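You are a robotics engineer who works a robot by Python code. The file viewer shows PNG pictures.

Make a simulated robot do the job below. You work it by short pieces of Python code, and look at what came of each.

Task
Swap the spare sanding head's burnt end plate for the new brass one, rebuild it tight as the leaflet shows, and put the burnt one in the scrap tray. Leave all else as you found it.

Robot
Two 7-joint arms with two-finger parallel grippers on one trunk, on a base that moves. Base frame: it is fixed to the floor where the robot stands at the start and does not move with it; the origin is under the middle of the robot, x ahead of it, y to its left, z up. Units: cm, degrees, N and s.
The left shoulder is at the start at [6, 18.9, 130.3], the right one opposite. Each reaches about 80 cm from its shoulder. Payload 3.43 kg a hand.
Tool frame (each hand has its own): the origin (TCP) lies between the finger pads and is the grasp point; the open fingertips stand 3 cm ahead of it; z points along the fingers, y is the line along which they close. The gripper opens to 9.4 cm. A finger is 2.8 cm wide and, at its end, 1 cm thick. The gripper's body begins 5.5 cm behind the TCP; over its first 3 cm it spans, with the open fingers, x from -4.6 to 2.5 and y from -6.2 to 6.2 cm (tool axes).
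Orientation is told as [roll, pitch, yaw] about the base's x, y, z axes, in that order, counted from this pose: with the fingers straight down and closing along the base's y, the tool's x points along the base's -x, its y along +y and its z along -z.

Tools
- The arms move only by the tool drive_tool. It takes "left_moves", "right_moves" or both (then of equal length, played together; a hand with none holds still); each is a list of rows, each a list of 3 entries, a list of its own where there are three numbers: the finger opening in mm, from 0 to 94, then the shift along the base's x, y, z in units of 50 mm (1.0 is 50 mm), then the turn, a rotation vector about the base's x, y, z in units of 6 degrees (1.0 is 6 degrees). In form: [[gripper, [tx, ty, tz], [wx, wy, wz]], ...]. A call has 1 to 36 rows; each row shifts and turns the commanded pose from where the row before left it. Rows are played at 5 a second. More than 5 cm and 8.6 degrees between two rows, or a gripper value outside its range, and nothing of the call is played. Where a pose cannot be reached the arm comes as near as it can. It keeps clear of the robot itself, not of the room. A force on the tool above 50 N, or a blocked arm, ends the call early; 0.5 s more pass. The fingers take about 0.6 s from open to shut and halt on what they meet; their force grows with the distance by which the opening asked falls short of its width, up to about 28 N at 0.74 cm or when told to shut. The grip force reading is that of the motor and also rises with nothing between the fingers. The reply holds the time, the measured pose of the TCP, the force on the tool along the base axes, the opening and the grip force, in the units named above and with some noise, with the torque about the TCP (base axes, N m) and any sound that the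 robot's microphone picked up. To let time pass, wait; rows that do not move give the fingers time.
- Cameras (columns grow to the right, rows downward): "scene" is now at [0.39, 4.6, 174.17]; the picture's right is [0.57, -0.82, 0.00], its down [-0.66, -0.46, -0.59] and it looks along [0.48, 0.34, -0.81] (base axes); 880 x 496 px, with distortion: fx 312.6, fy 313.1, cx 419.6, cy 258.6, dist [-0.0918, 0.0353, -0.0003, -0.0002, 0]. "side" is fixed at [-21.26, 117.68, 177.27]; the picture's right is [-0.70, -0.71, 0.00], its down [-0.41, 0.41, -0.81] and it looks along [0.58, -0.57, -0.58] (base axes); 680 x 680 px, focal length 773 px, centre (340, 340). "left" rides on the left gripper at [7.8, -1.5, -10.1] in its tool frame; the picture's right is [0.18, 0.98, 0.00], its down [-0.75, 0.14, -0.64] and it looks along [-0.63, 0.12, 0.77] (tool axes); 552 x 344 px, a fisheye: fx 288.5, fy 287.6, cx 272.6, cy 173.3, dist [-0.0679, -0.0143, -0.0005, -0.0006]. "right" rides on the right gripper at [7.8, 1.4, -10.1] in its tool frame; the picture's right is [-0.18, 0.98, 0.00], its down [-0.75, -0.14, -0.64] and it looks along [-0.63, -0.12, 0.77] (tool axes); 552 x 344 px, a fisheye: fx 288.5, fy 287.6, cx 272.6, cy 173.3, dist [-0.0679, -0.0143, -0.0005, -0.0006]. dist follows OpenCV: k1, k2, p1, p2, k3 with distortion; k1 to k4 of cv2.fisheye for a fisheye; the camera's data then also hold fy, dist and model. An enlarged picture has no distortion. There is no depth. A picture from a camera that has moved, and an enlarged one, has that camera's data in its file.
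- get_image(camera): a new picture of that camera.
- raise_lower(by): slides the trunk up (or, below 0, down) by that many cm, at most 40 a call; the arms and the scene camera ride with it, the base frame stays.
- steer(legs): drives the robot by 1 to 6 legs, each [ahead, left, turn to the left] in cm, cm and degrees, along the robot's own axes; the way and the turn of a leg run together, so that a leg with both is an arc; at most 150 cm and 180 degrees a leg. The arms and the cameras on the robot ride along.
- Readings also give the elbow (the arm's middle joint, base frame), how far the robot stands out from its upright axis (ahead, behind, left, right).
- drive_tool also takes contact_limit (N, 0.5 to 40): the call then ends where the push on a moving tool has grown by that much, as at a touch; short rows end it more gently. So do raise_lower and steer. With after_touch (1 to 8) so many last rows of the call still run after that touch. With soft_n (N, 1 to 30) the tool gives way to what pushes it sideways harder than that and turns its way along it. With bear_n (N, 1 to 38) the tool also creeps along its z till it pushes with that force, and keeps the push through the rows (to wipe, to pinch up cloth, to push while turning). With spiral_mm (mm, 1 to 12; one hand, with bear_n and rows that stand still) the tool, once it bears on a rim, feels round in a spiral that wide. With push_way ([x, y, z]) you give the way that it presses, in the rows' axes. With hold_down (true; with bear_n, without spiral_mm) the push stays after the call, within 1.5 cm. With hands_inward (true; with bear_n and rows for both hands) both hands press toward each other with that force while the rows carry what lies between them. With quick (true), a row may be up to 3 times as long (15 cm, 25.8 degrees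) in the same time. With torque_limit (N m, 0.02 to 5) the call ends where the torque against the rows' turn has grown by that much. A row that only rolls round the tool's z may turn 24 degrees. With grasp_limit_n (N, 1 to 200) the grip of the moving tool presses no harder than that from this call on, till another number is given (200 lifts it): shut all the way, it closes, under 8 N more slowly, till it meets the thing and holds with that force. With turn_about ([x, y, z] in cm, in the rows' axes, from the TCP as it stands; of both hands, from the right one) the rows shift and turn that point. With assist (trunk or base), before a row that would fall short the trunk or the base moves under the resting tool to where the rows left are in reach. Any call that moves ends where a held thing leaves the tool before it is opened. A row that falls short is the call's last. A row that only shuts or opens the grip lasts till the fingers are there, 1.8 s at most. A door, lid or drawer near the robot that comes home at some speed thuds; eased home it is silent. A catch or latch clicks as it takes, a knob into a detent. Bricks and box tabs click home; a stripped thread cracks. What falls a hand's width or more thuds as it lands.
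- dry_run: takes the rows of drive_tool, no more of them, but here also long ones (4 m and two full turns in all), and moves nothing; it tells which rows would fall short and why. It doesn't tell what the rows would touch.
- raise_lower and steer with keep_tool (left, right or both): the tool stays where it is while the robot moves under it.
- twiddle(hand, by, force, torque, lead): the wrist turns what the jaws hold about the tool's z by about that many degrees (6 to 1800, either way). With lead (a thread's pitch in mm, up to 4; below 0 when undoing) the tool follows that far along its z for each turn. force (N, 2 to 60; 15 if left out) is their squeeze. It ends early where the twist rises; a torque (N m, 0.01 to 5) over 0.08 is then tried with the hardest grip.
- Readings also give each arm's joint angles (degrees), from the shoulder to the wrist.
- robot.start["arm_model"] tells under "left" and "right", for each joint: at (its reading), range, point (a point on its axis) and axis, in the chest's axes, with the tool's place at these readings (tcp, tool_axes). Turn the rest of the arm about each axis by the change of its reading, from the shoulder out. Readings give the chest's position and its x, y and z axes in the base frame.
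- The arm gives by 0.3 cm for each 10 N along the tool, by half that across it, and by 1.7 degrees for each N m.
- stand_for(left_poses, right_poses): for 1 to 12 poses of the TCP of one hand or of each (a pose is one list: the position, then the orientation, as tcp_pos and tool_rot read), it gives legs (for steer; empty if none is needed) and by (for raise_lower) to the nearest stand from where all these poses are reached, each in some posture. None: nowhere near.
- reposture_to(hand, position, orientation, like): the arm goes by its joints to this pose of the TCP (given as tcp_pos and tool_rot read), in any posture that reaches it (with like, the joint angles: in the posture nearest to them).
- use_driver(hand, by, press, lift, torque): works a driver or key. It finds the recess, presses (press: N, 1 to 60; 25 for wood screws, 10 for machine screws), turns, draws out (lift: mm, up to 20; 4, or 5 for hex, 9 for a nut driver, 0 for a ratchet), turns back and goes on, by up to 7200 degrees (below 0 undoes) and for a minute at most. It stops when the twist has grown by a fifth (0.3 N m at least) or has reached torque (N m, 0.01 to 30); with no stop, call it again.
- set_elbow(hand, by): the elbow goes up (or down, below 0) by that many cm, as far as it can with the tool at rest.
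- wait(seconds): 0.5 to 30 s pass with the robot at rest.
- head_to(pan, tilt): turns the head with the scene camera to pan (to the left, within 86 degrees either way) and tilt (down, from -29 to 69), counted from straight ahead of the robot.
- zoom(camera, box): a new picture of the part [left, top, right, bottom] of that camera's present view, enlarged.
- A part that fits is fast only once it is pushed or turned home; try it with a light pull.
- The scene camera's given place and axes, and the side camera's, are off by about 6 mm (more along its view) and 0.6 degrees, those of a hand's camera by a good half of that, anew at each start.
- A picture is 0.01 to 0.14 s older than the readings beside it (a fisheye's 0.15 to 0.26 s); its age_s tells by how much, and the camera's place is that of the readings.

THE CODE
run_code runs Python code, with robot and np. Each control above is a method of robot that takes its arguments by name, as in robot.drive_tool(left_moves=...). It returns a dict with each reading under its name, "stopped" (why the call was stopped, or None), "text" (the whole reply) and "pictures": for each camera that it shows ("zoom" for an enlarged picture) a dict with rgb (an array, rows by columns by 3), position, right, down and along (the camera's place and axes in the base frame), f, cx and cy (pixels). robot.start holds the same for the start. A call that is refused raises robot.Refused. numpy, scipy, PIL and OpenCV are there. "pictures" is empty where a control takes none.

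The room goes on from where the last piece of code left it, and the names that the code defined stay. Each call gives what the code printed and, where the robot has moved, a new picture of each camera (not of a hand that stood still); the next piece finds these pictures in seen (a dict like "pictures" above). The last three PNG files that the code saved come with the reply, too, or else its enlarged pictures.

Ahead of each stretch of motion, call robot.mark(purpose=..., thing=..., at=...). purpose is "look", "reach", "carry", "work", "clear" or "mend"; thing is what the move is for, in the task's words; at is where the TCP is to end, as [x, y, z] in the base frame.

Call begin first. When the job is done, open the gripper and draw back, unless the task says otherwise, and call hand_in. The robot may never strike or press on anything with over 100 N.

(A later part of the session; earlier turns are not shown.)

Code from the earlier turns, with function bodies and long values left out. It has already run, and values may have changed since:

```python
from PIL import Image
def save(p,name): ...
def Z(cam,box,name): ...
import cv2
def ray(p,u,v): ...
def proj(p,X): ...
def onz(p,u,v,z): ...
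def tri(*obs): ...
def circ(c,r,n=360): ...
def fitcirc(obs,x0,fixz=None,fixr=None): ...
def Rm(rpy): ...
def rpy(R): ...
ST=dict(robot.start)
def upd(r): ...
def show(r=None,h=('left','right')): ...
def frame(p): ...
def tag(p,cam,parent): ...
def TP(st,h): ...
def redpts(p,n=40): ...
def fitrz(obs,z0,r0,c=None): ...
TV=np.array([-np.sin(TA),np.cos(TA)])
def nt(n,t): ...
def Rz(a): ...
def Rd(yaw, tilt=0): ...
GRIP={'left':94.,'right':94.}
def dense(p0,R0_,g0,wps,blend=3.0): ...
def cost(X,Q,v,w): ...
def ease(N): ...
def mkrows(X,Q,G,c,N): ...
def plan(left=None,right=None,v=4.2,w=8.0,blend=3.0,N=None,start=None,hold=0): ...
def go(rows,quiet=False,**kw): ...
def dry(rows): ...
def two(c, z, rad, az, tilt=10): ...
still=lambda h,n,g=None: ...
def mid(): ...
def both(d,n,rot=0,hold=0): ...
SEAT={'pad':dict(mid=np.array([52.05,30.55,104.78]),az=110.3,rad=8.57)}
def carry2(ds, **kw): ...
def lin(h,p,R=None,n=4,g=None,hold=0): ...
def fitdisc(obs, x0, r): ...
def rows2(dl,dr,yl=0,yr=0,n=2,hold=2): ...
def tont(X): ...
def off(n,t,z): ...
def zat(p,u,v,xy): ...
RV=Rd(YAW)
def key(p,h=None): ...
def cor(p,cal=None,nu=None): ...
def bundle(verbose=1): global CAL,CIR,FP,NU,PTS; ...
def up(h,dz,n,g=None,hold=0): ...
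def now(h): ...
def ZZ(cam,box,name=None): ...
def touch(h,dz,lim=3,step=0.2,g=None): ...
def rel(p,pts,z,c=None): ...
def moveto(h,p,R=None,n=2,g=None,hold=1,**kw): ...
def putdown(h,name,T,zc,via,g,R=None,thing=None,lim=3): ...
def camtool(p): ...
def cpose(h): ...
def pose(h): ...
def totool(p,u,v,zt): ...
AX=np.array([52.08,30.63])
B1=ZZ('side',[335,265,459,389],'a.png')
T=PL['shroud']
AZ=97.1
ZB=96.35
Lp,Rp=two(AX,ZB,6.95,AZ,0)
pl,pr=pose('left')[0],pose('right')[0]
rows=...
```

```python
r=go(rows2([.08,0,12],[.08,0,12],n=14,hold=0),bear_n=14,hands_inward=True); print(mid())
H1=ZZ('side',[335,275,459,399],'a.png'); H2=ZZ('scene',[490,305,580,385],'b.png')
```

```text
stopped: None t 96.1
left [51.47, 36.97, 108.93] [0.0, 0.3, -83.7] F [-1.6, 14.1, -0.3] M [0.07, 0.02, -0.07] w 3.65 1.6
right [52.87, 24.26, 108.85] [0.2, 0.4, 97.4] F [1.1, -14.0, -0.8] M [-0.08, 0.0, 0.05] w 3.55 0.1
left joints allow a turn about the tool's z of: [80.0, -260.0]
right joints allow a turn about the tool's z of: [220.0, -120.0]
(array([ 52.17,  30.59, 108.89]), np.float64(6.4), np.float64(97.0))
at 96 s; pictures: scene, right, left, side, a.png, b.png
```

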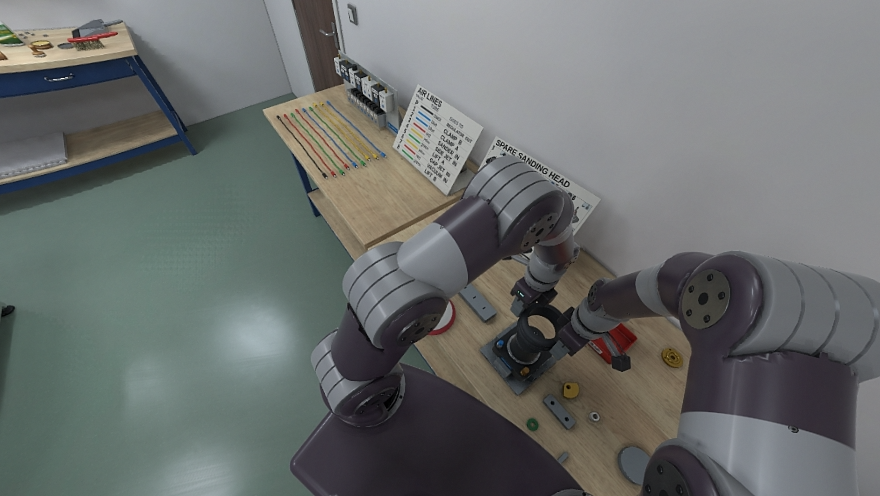

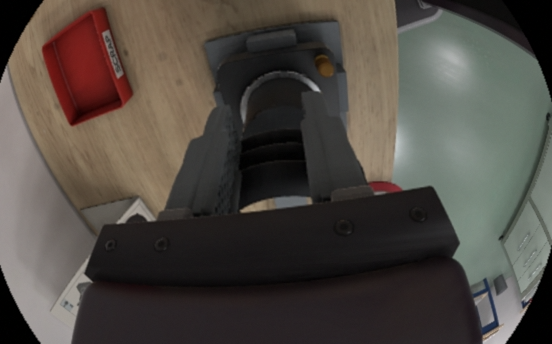

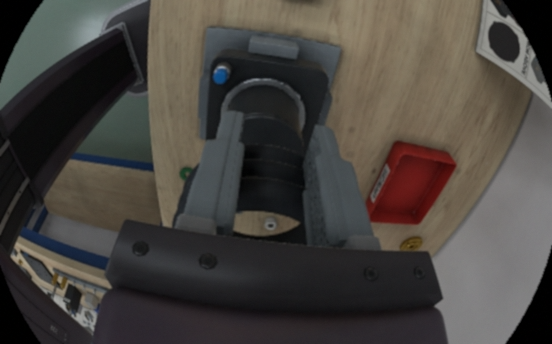

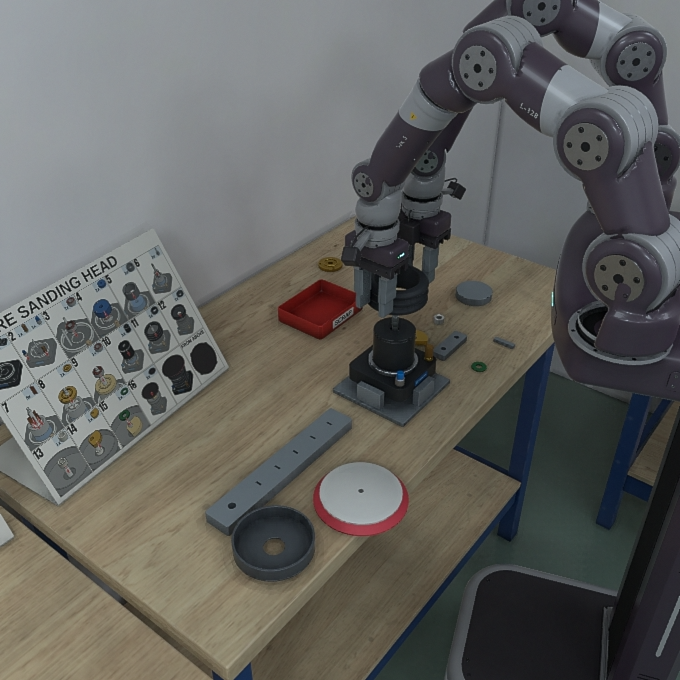

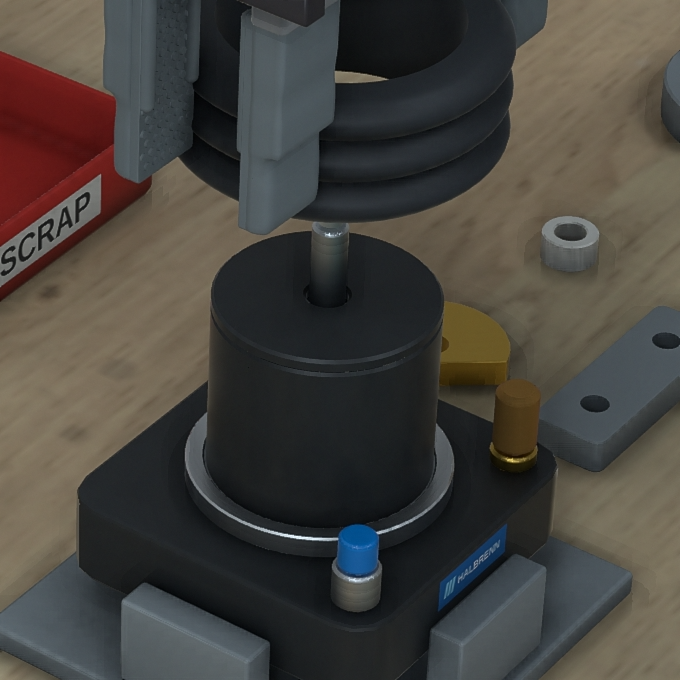

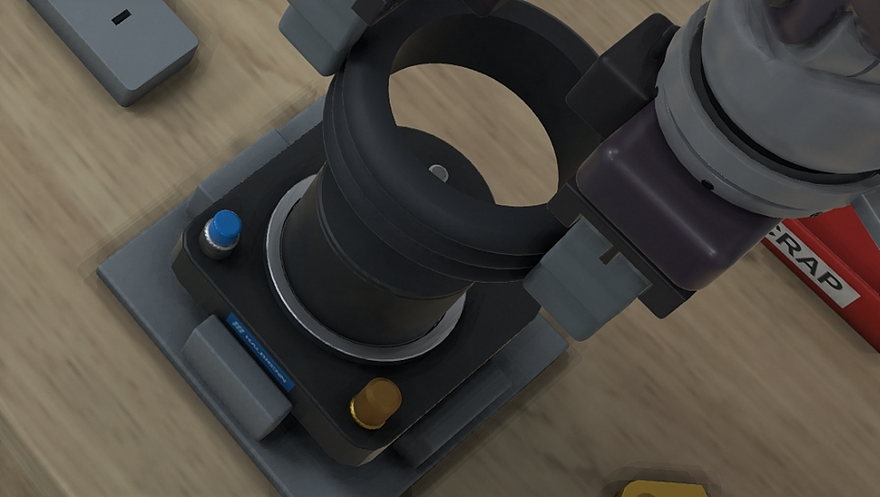

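```python
print('ring top',fitrz([(H1,[(186,458),(215,505),(300,537),(400,524),(450,475)]),(H2,[(267,235),(285,305),(340,350),(400,359),(450,338)])],91.5,4.5))
rows=carry2([off(62.5,36,108.6),off(66,41,103),off(66,41,90.8)],v=1.5,blend=4); dry(rows)
r=go(rows,bear_n=14,hands_inward=True); print(mid())
ZZ('side',[226,330,340,444],'a.png')
```

```text
ring top (array([91.96,  4.49]), 0.063)
24 rows: every row is in reach
stopped: None t 101.4
left [59.86, 53.37, 91.69] [0.6, -2.5, -83.3] F [0.2, 19.4, 9.8] M [-1.72, -0.06, 0.15] w 3.65 0.1
right [61.34, 45.12, 92.36] [-2.7, -2.2, 97.5] F [-3.4, -24.0, 38.6] M [1.27, -1.34, 0.1] w 3.52 0.0
left joints allow a turn about the tool's z of: [60.0, -140.0]
right joints allow a turn about the tool's z of: [140.0, -120.0]
(array([60.62, 49.2 , 92.04]), np.float64(4.22), np.float64(100.2))
at 101 s; pictures: scene, right, left, side, a.png
```

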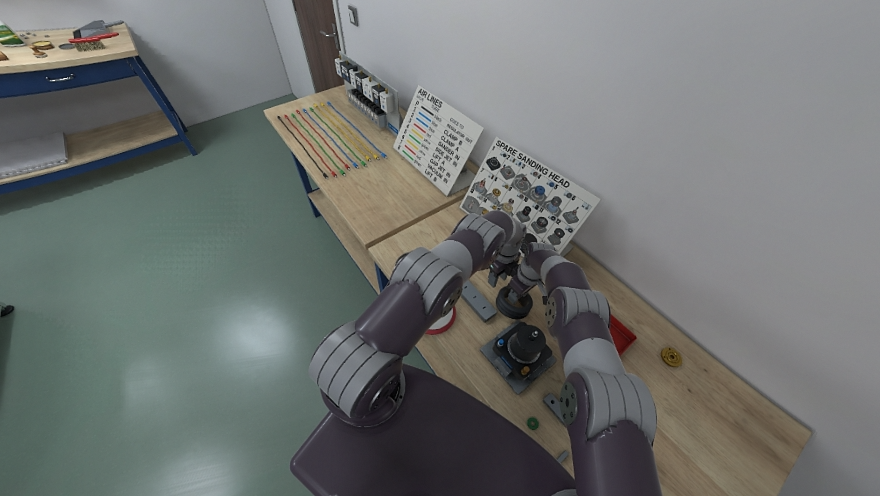

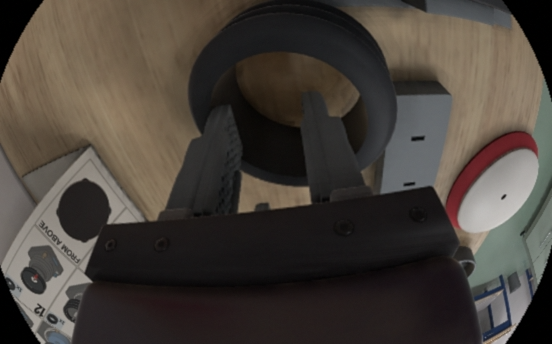

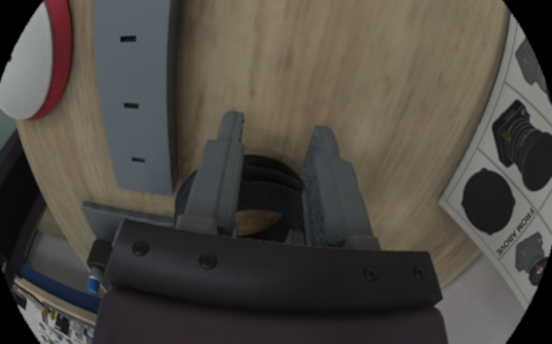

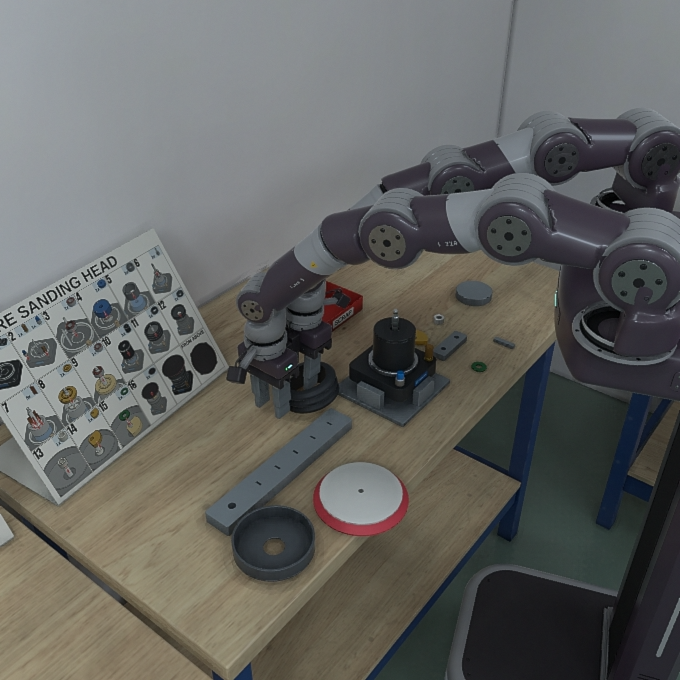

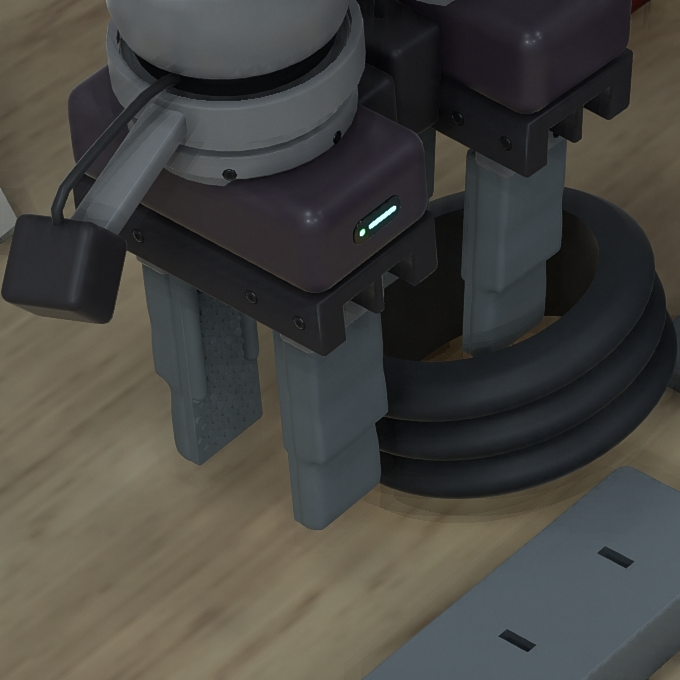

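```python
print(r['text'][-600:])
robot.mark(purpose='mend',thing='bellows',at=(pose('right')[0]+[0,-2,5]).round(1).tolist())
e=np.r_[TV,0]
rows=dict(left_moves=[[36,(e*1.5/5+[0,0,.15]).tolist(),[0,0,0]]]*2+[[36,(e*1.0/5+[0,0,.4]).tolist(),[0,0,0]]]*2,
          right_moves=[[36,[0,0,.3],[0,0,0]]]*2+[[36,(-e*.5/5+[0,0,.35]).tolist(),[0,0,0]]]*2)
r=go(rows); print(mid())
Ba=ZZ('side',[250,330,364,444],'a.png'); Bb=ZZ('right',[170,0,420,200],'b.png'); Bc=ZZ('left',[160,60,360,240],'c.png')
```

```text
-24.0, 38.6]
right_moment: [1.27, -1.34, 0.1]
right_grip_width: 3.52
right_finger_force: 0.0
right_joint angles: [-26.3, 86.6, 6.7, 35.5, -0.5, 47.9, -43.7]
right_elbow: [47.01, 25.82, 126.88]
left joints allow a turn about the tool's z of: [60.0, -140.0]
right joints allow a turn about the tool's z of: [140.0, -120.0]
trunk travel left (down, up): [-87.6, 11.4]
robot x, y, heading: [14.45, 14.47, 27.4]
stands out: [63.8, 25.9, 26.3, 27.7]
chest position: [13.91, 14.12, 130.4]
chest axes: [[0.8894, 0.4572, 0.003], [-0.4572, 0.8894, 0.0003], [-0.0025, -0.0017, 1.0]]
head pan, tilt: [35.0, 53.9]
stopped: None t 103.4
left [59.37, 58.04, 96.42] [0.0, 0.1, -83.6] F [0.7, 0.1, -1.2] M [0.0, 0.02, 0.0] w 3.65 0.0
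right [61.24, 43.93, 97.35] [0.0, 0.1, 97.4] F [-0.2, -0.5, -0.2] M [0.01, -0.03, -0.01] w 3.56 0.0
left joints allow a turn about the tool's z of: [60.0, -280.0]
right joints allow a turn about the tool's z of: [210.0, -120.0]
(array([60.28, 50.89, 96.87]), np.float64(7.09), np.float64(97.8))
at 103 s; pictures: scene, right, left, side, a.png, b.png, c.png
```

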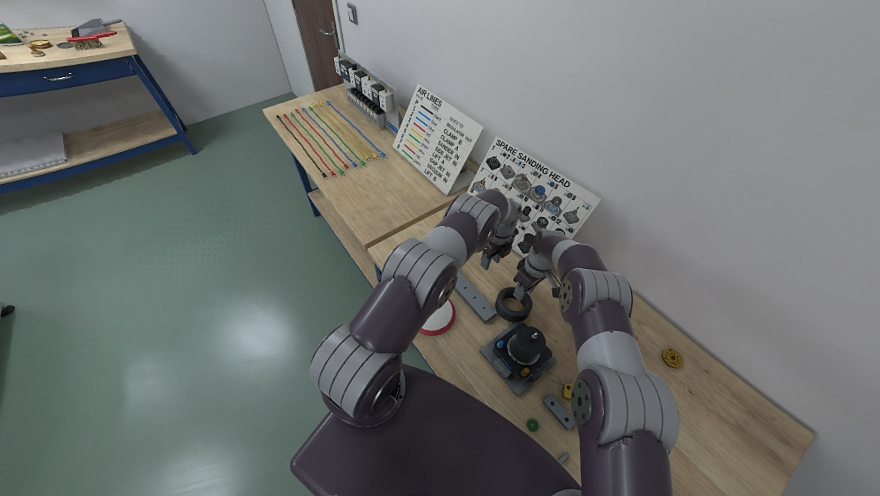

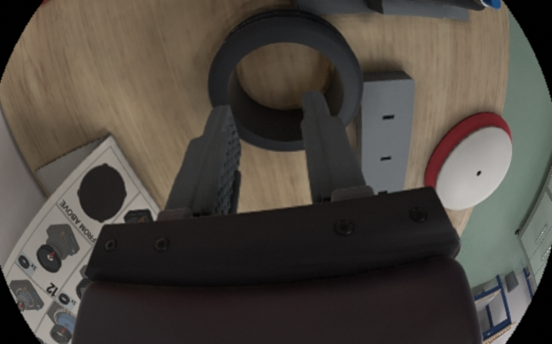

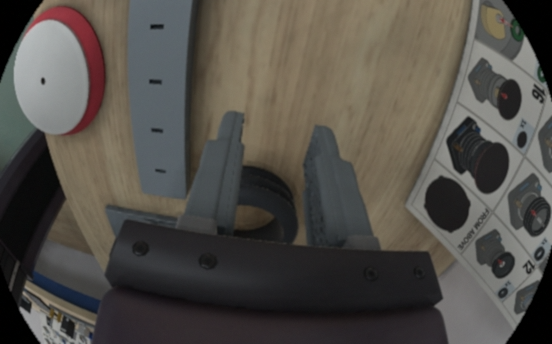

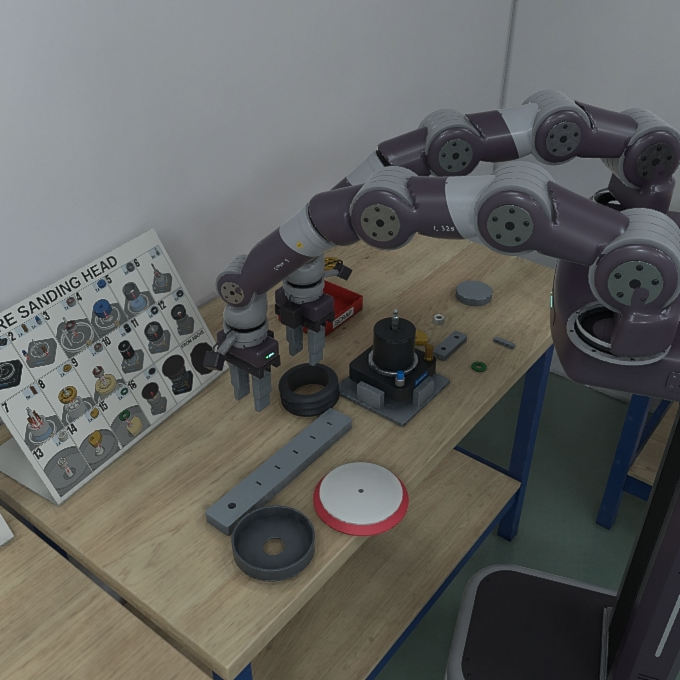

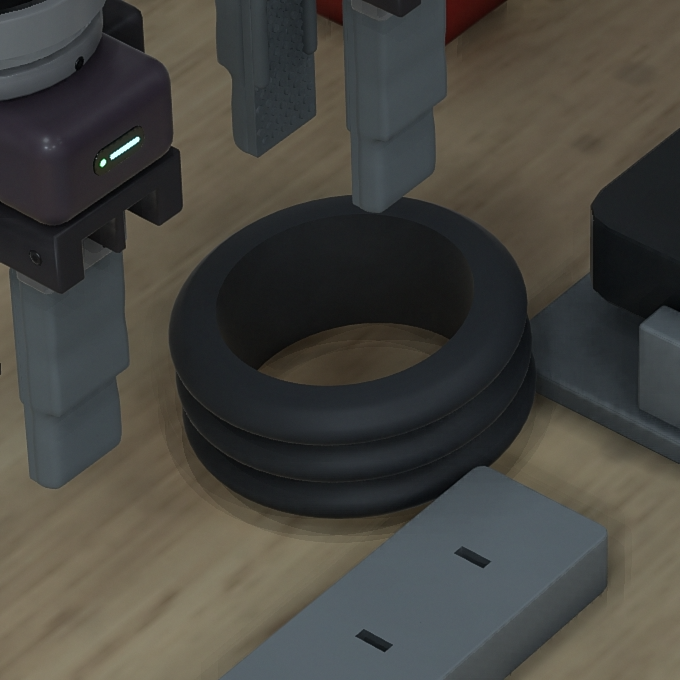

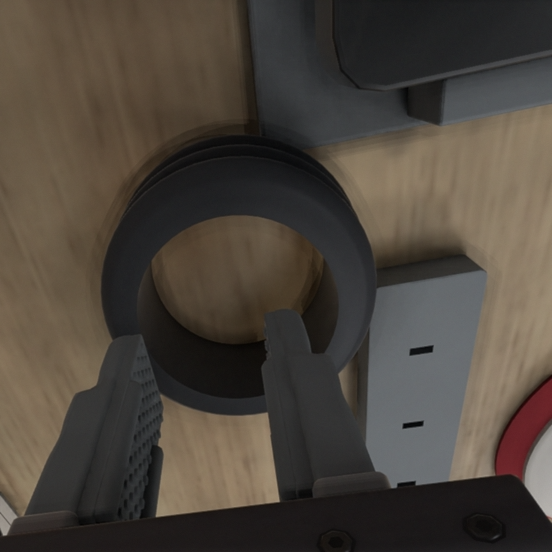

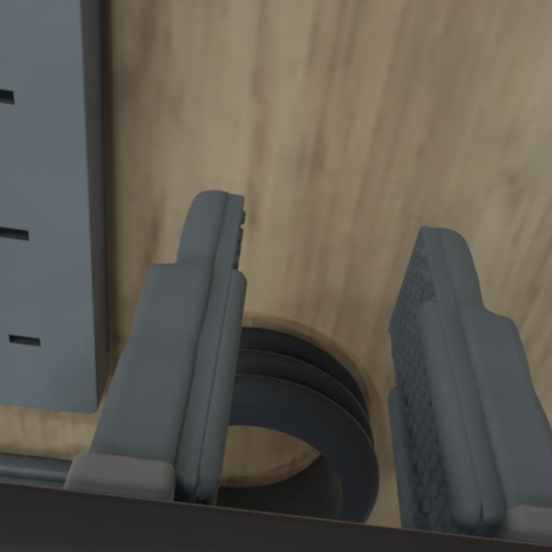

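```python
def enh(a,g=3.0): return np.clip((a.astype(float)-10)*g,0,255).astype(np.uint8)
Bd=ZZ('side',[272,355,347,425])
Image.fromarray(np.hstack([enh(Bd['rgb']),enh(cv2.resize(B1['rgb'][240:640,125:525],(680,680),interpolation=cv2.INTER_CUBIC))])).save('a.png')
Be=ZZ('right',[200,0,370,160]); Bf=ZZ('scene',[485,275,545,330])
Image.fromarray(np.hstack([enh(Be['rgb'])[:497],enh(H2['rgb'])[:,250:700],enh(Bf['rgb'])[:,200:700]])).save('b.png')
Lf=ZZ('side',[132,300,178,346]); Lg=ZZ('scene',[535,195,575,235])
Image.fromarray(np.hstack([enh(Lf['rgb'],1.8)[:497],enh(Lg['rgb'],1.8)[:497]])).save('c.png')
```

```text
at 103 s; pictures: a.png, b.png, c.png
```

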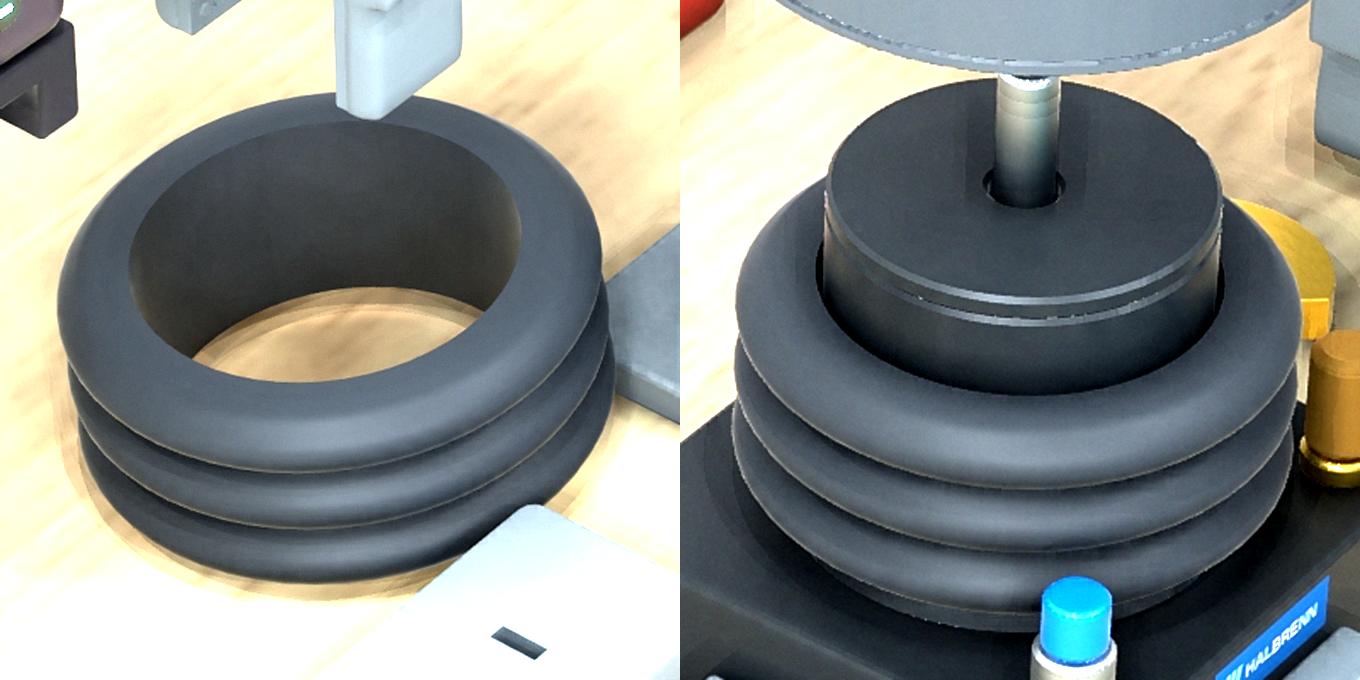

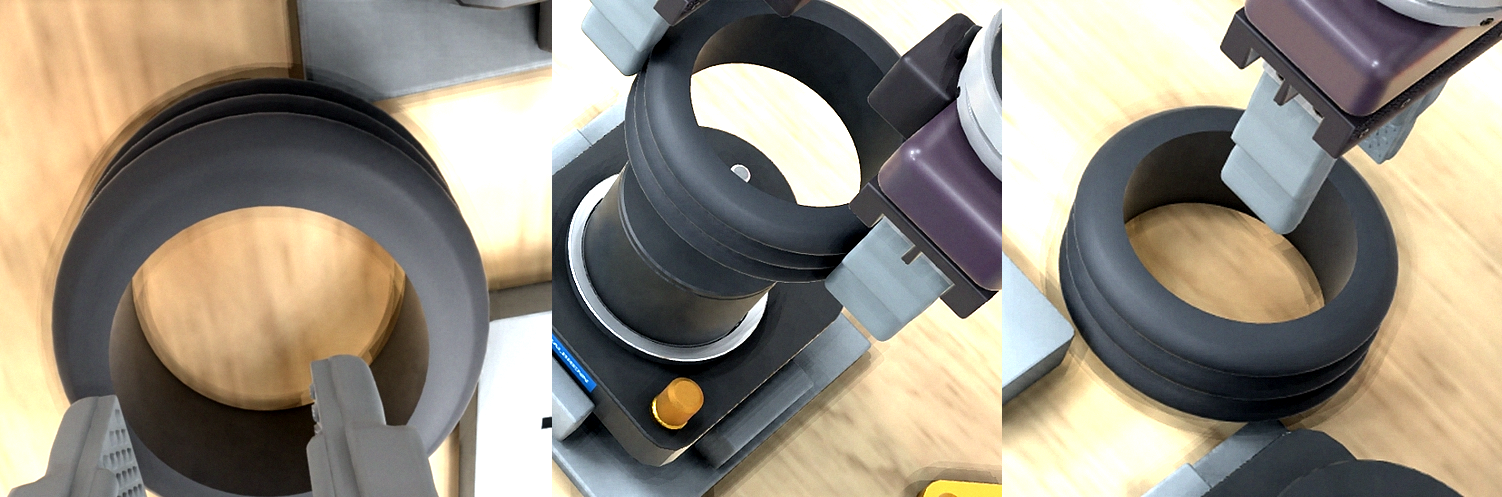

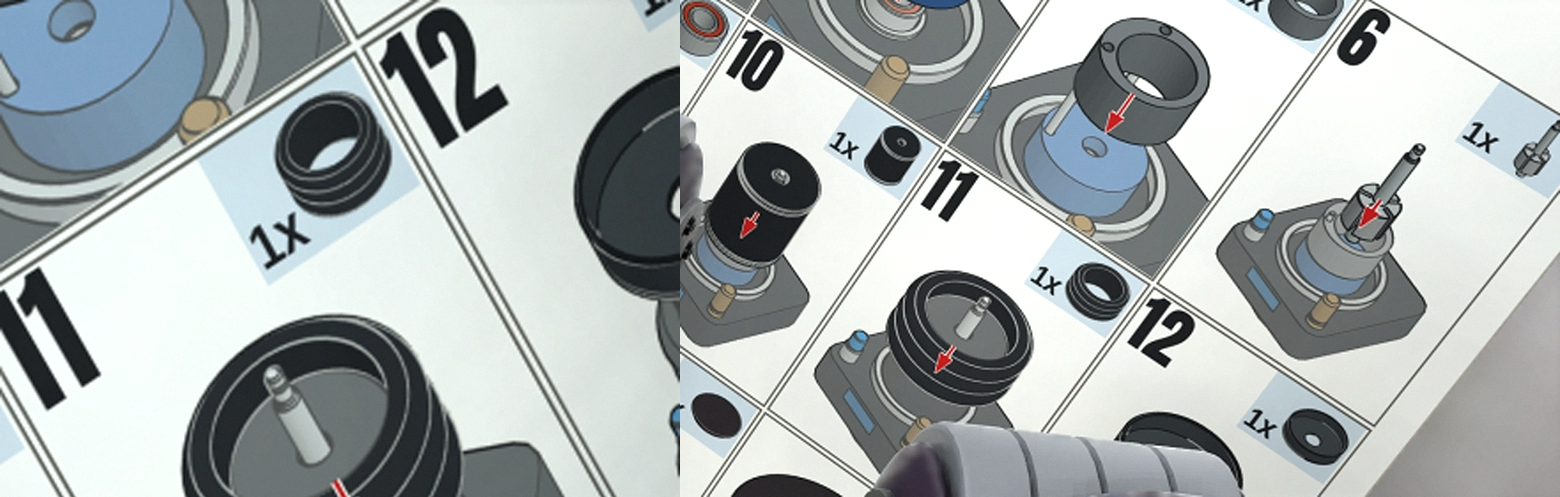

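```python
robot.mark(purpose='reach',thing='housing',at=[*AX,98.4])
pr=pose('right')[0]
rows=plan(right=[(pr+[-1,-3,9],Rd(85),50),(np.r_[AX,107.5],Rd(20),88),(np.r_[AX,102.5],RV,88)],blend=4)
r=go(rows); print(pose('right')[0])
Ha=ZZ('right',[150,0,400,220],'a.png')
print(fitcirc([(cor(Ha),[(0,0)])],[52,30,98.45,3.77],98.45,3.77) if False else '')
```

```text
stopped: None t 107.2
right [51.81, 30.34, 102.51] [0.0, -0.2, 7.0] F [-0.4, -0.2, 0.5] M [-0.01, 0.0, 0.02] w 9.04 0.1
right joints allow a turn about the tool's z of: [120.0, -210.0]
[ 51.87838634  30.31274292 102.47091823]
at 107 s; pictures: scene, right, side, a.png
```

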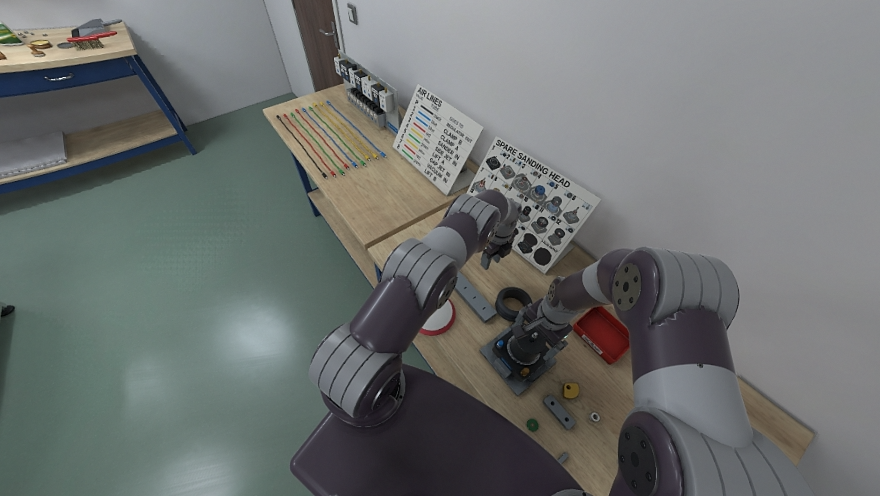

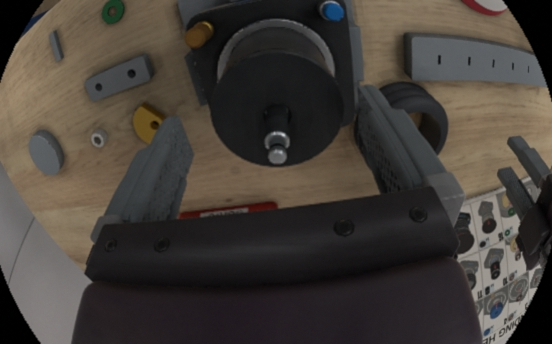

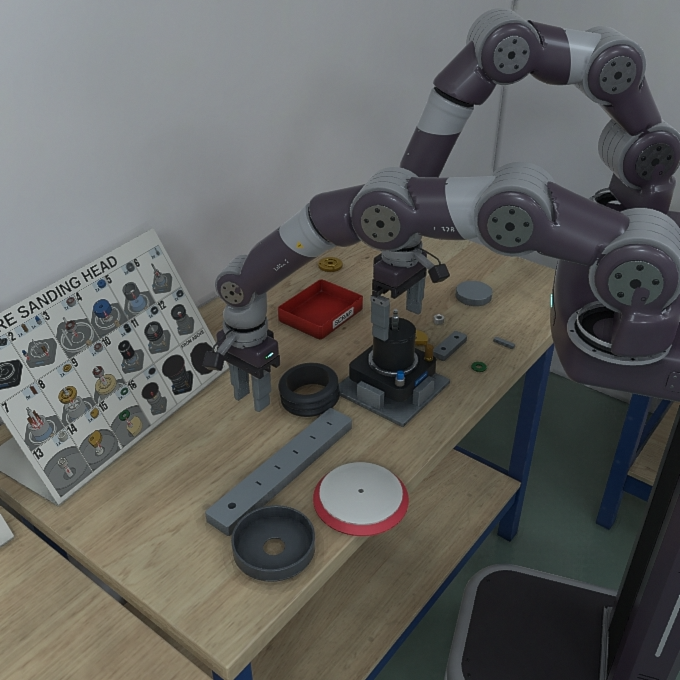

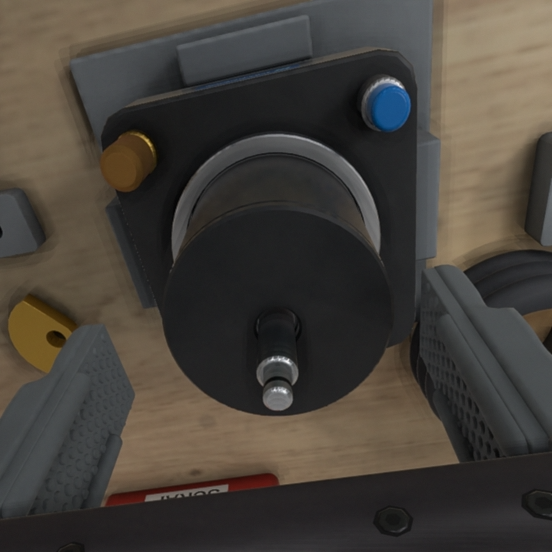

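```python
print(rel(Ha,[(278,397)],102.39))
r=moveto('right',np.r_[AX-[.05,.08],98.4],RV,3,g=85,hold=0); print(pose('right')[0])
r=go(dict(right_moves=still('right',2,0)))
SEAT['housing']=dict(p=pose('right')[0],R=pose('right')[1],w=ST['right_grip_width'],pic=ZZ('right',[150,20,400,230],'a.png')); print(SEAT['housing']['p'])
robot.mark(purpose='work',thing='housing',at=np.r_[AX,99].round(1).tolist())
r=go(dict(right_moves=up('right',0.8,4,hold=2)),contact_limit=22); print(pose('right')[0])
ZZ('side',[335,275,459,399],'b.png')
```

```text
[[-0.01, 0.03]]
stopped: None t 108.2
right [52.07, 30.71, 98.55] [-0.2, 0.1, 7.0] F [0.2, 0.2, 0.5] M [0.0, 0.0, -0.02] w 8.48 0.0
right joints allow a turn about the tool's z of: [120.0, -210.0]
[52.11017709 30.73450494 98.48638588]
stopped: None t 109.1
right [51.98, 30.71, 98.49] [-0.2, 0.2, 7.5] F [-0.4, -1.0, -0.5] M [0.06, -0.04, -0.03] w 7.72 28.1
right joints allow a turn about the tool's z of: [120.0, -210.0]
[52.03632569 30.69895468 98.43245538]
stopped: None t 110.4
right [52.1, 30.68, 98.52] [-0.4, 0.6, 7.4] F [-1.9, 0.7, -19.8] M [0.03, 0.12, 0.04] w 7.73 28.1
right joints allow a turn about the tool's z of: [120.0, -210.0]
[52.17552481 30.69814435 98.46897932]
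at 110 s; pictures: scene, right, side, a.png, b.png
```

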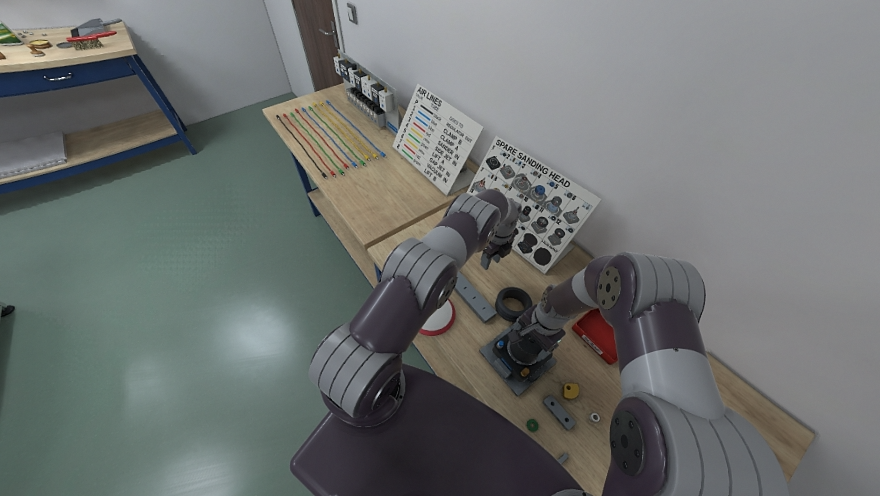

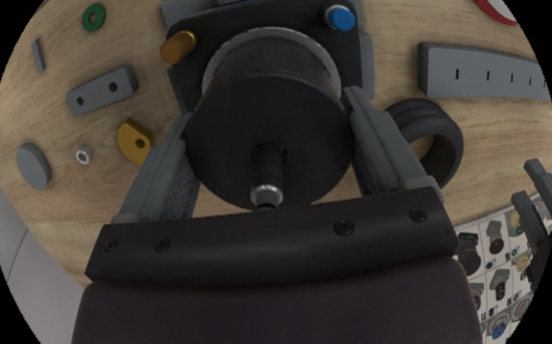

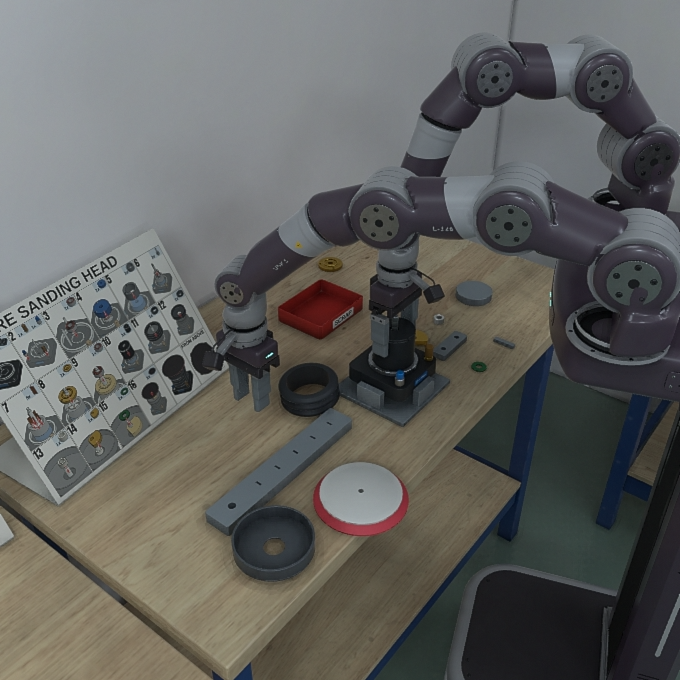

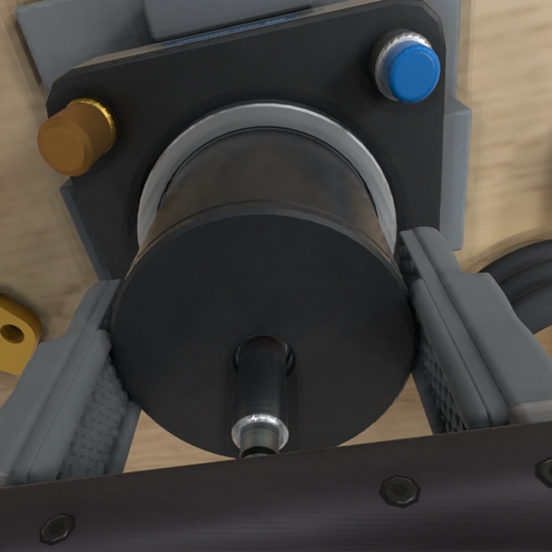

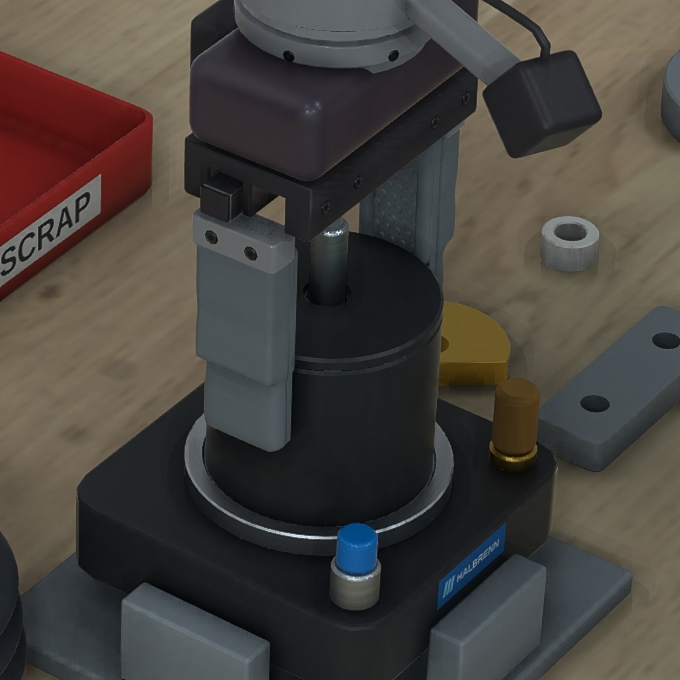

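```python
def turn(h,deg,n,dz=0,hold=0): return [[GRIP[h],[0,0,dz/5/n],[0,0,deg/6/n]] for _ in range(n)]+still(h,hold)
r=go(dict(right_moves=up('right',-0.62,1,hold=1)))
r=go(dict(right_moves=turn('right',6,3)+turn('right',24,4,hold=2)),torque_limit=1.6); print(pose('right')[0])
ZZ('side',[335,275,459,399],'b.png')
```

```text
stopped: None t 110.9
right [52.1, 30.68, 98.52] [-0.4, 0.5, 7.4] F [-1.2, -2.3, -4.4] M [-0.16, 0.2, 0.04] w 7.73 27.9
right joints allow a turn about the tool's z of: [120.0, -210.0]
stopped: None t 112.8
right [52.11, 30.67, 98.53] [-0.4, 0.4, 36.8] F [-3.5, -3.5, -2.3] M [-0.15, 0.1, 0.06] w 7.73 27.8
right joints allow a turn about the tool's z of: [150.0, -180.0]
[52.11097454 30.67010425 98.49644644]
at 113 s; pictures: scene, right, side, b.png
```

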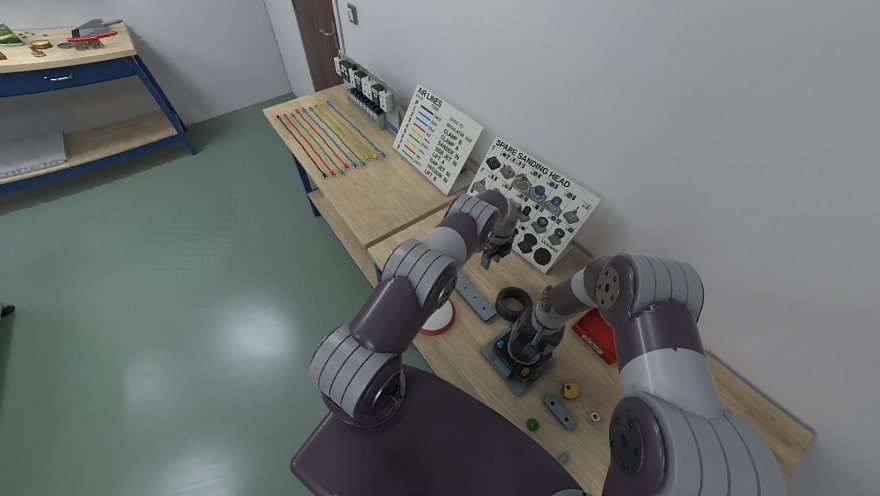

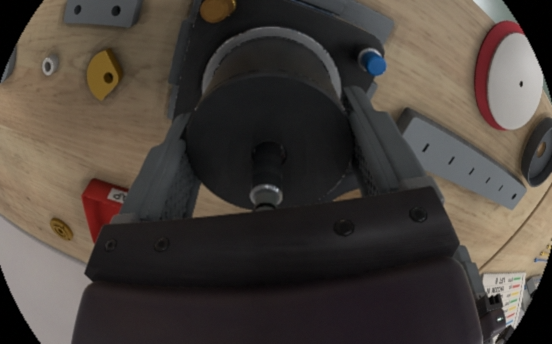

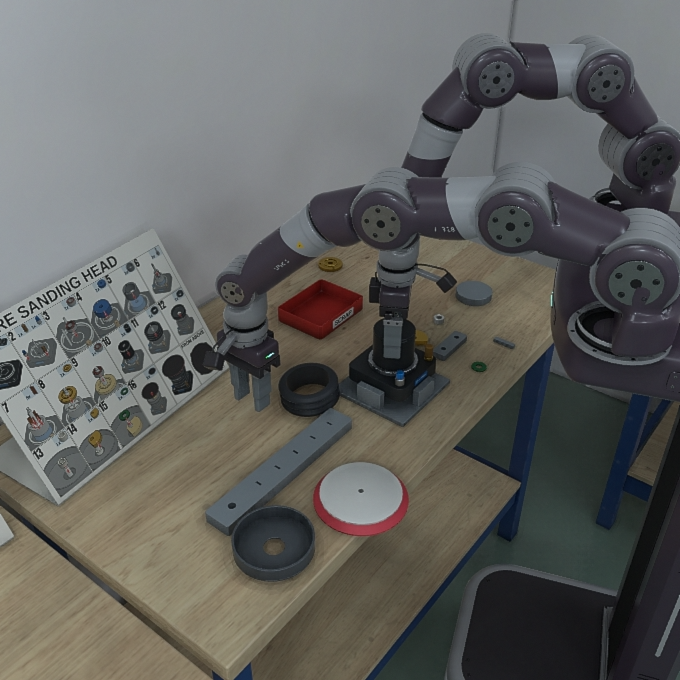

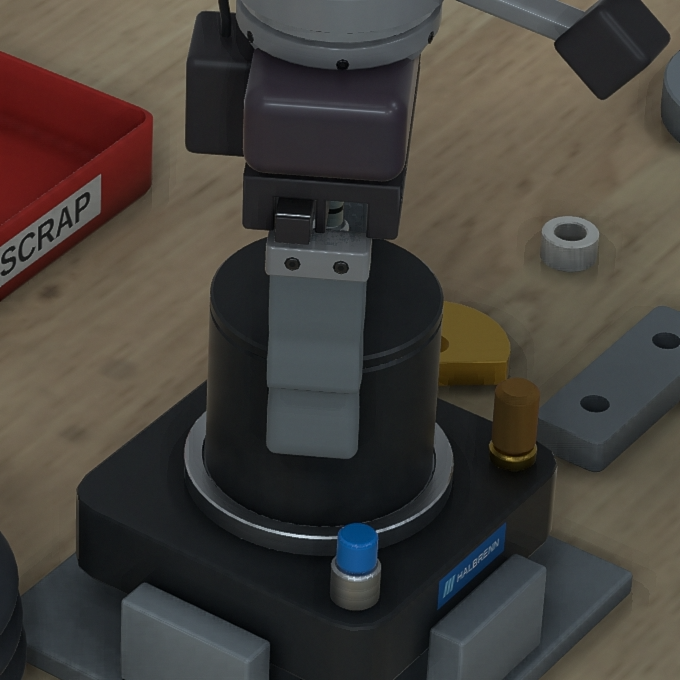

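```python
tot=30
r=go(dict(right_moves=turn('right',60,5,dz=0.15,hold=2)),torque_limit=1.2); tot+=60; print(pose('right')[0])
ZZ('side',[335,275,459,399],'b.png')
```

```text
stopped: None t 114.3
right [52.11, 30.69, 98.56] [-0.4, 0.2, 97.1] F [0.7, -2.7, -9.1] M [-0.11, -0.33, -0.01] w 7.73 28.6
right joints allow a turn about the tool's z of: [210.0, -120.0]
[52.09364814 30.68331968 98.50226038]
at 114 s; pictures: scene, right, side, b.png
```

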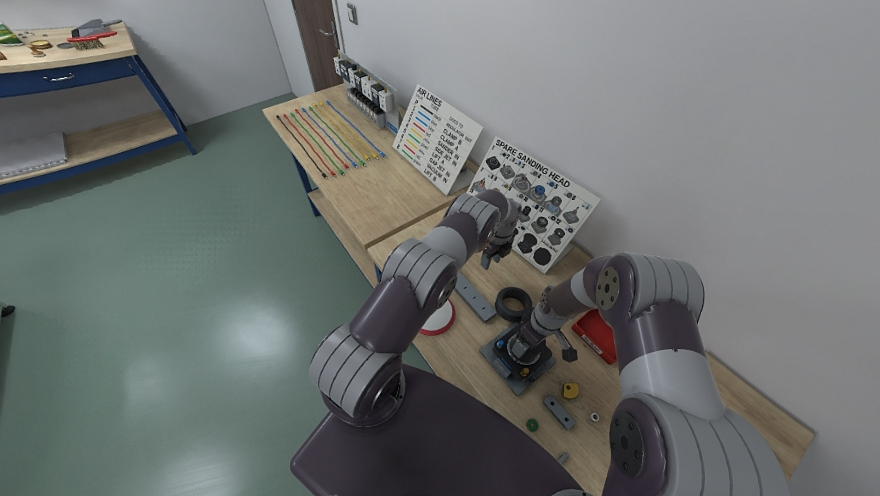

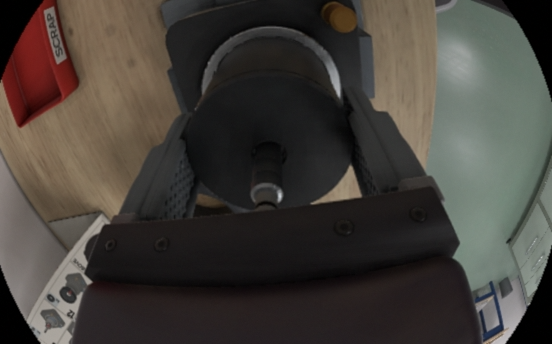

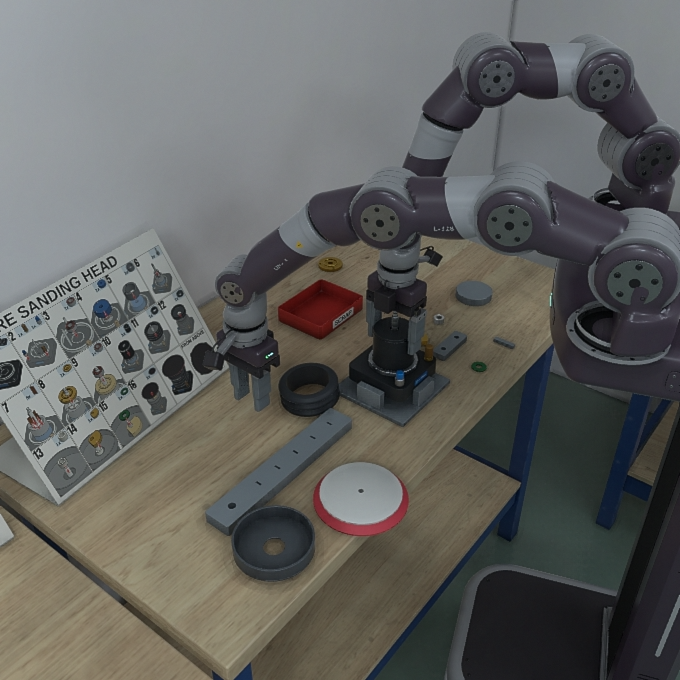

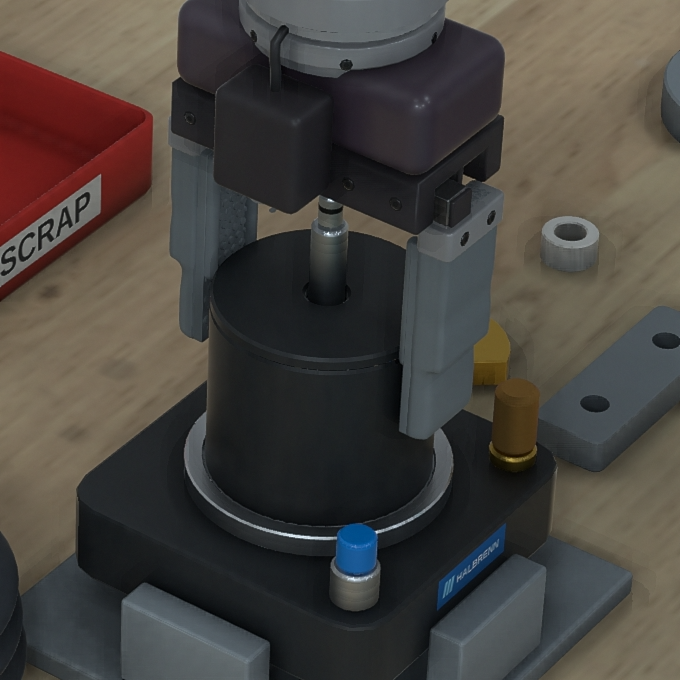

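```python
def rep(h='right'): print(tot,ST[h+'_tcp_pos'],ST[h+'_tool_rot'],'F',ST[h+'_ft_force'],'M',ST[h+'_moment'],ST[h+'_grip_width'],ST['stopped'],[l for l in ST['text'].split('\n') if 'heard' in l or 'allow' in l])
r=go(dict(right_moves=turn('right',105,5,dz=-0.03,hold=2)),quiet=True); tot+=105; rep()
if ST['right_ft_force'][2]<-3.5:
    fz=ST['right_ft_force'][2]
    go(dict(right_moves=up('right',fz*0.03,1)+still('right',1,86)),quiet=True)
    go(dict(right_moves=turn('right',-300,13)),quiet=True); rep()
    go(dict(right_moves=still('right',2,0)),quiet=True); rep()
    r=go(dict(right_moves=turn('right',100,5,dz=0.22,hold=2)),quiet=True); tot+=100; rep()
    for i in range(2):
        if ST['right_ft_force'][2]>-3.0: break
        r=go(dict(right_moves=turn('right',100,5,dz=0.05,hold=2)),quiet=True); tot+=100; rep()
ZZ('side',[335,275,459,399],'b.png')
```

```text
195 [52.06, 30.71, 98.59] [-0.3, 0.0, -157.6] F [-1.7, -1.7, -4.8] M [0.21, 0.2, -0.06] 7.73 None ["right joints allow a turn about the tool's z of: [320.0, -20.0]"]
195 [52.12, 30.71, 98.62] [-0.3, 0.0, -98.2] F [-0.1, -0.4, -0.6] M [0.02, 0.0, 0.01] 8.62 None ["right joints allow a turn about the tool's z of: [20.0, -320.0]"]
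195 [52.07, 30.72, 98.64] [-0.3, -0.2, -97.8] F [-1.6, 0.8, 2.2] M [-0.14, 0.14, 0.06] 7.74 None ["right joints allow a turn about the tool's z of: [20.0, -320.0]"]
295 [52.15, 30.74, 98.64] [-0.3, 0.0, 2.1] F [-1.4, 0.5, -3.5] M [0.02, -0.05, 0.03] 7.74 None ["right joints allow a turn about the tool's z of: [120.0, -220.0]"]
395 [52.14, 30.73, 98.68] [-0.3, -0.1, 102.3] F [1.9, 1.9, -4.2] M [0.02, 0.05, -0.03] 7.74 None ["right joints allow a turn about the tool's z of: [220.0, -120.0]"]
495 [52.07, 30.79, 98.8] [-0.3, -0.1, -157.9] F [1.5, 1.4, -4.4] M [0.17, 0.26, -0.01] 7.74 None ["right joints allow a turn about the tool's z of: [320.0, -20.0]"]
at 125 s; pictures: scene, right, side, b.png
```

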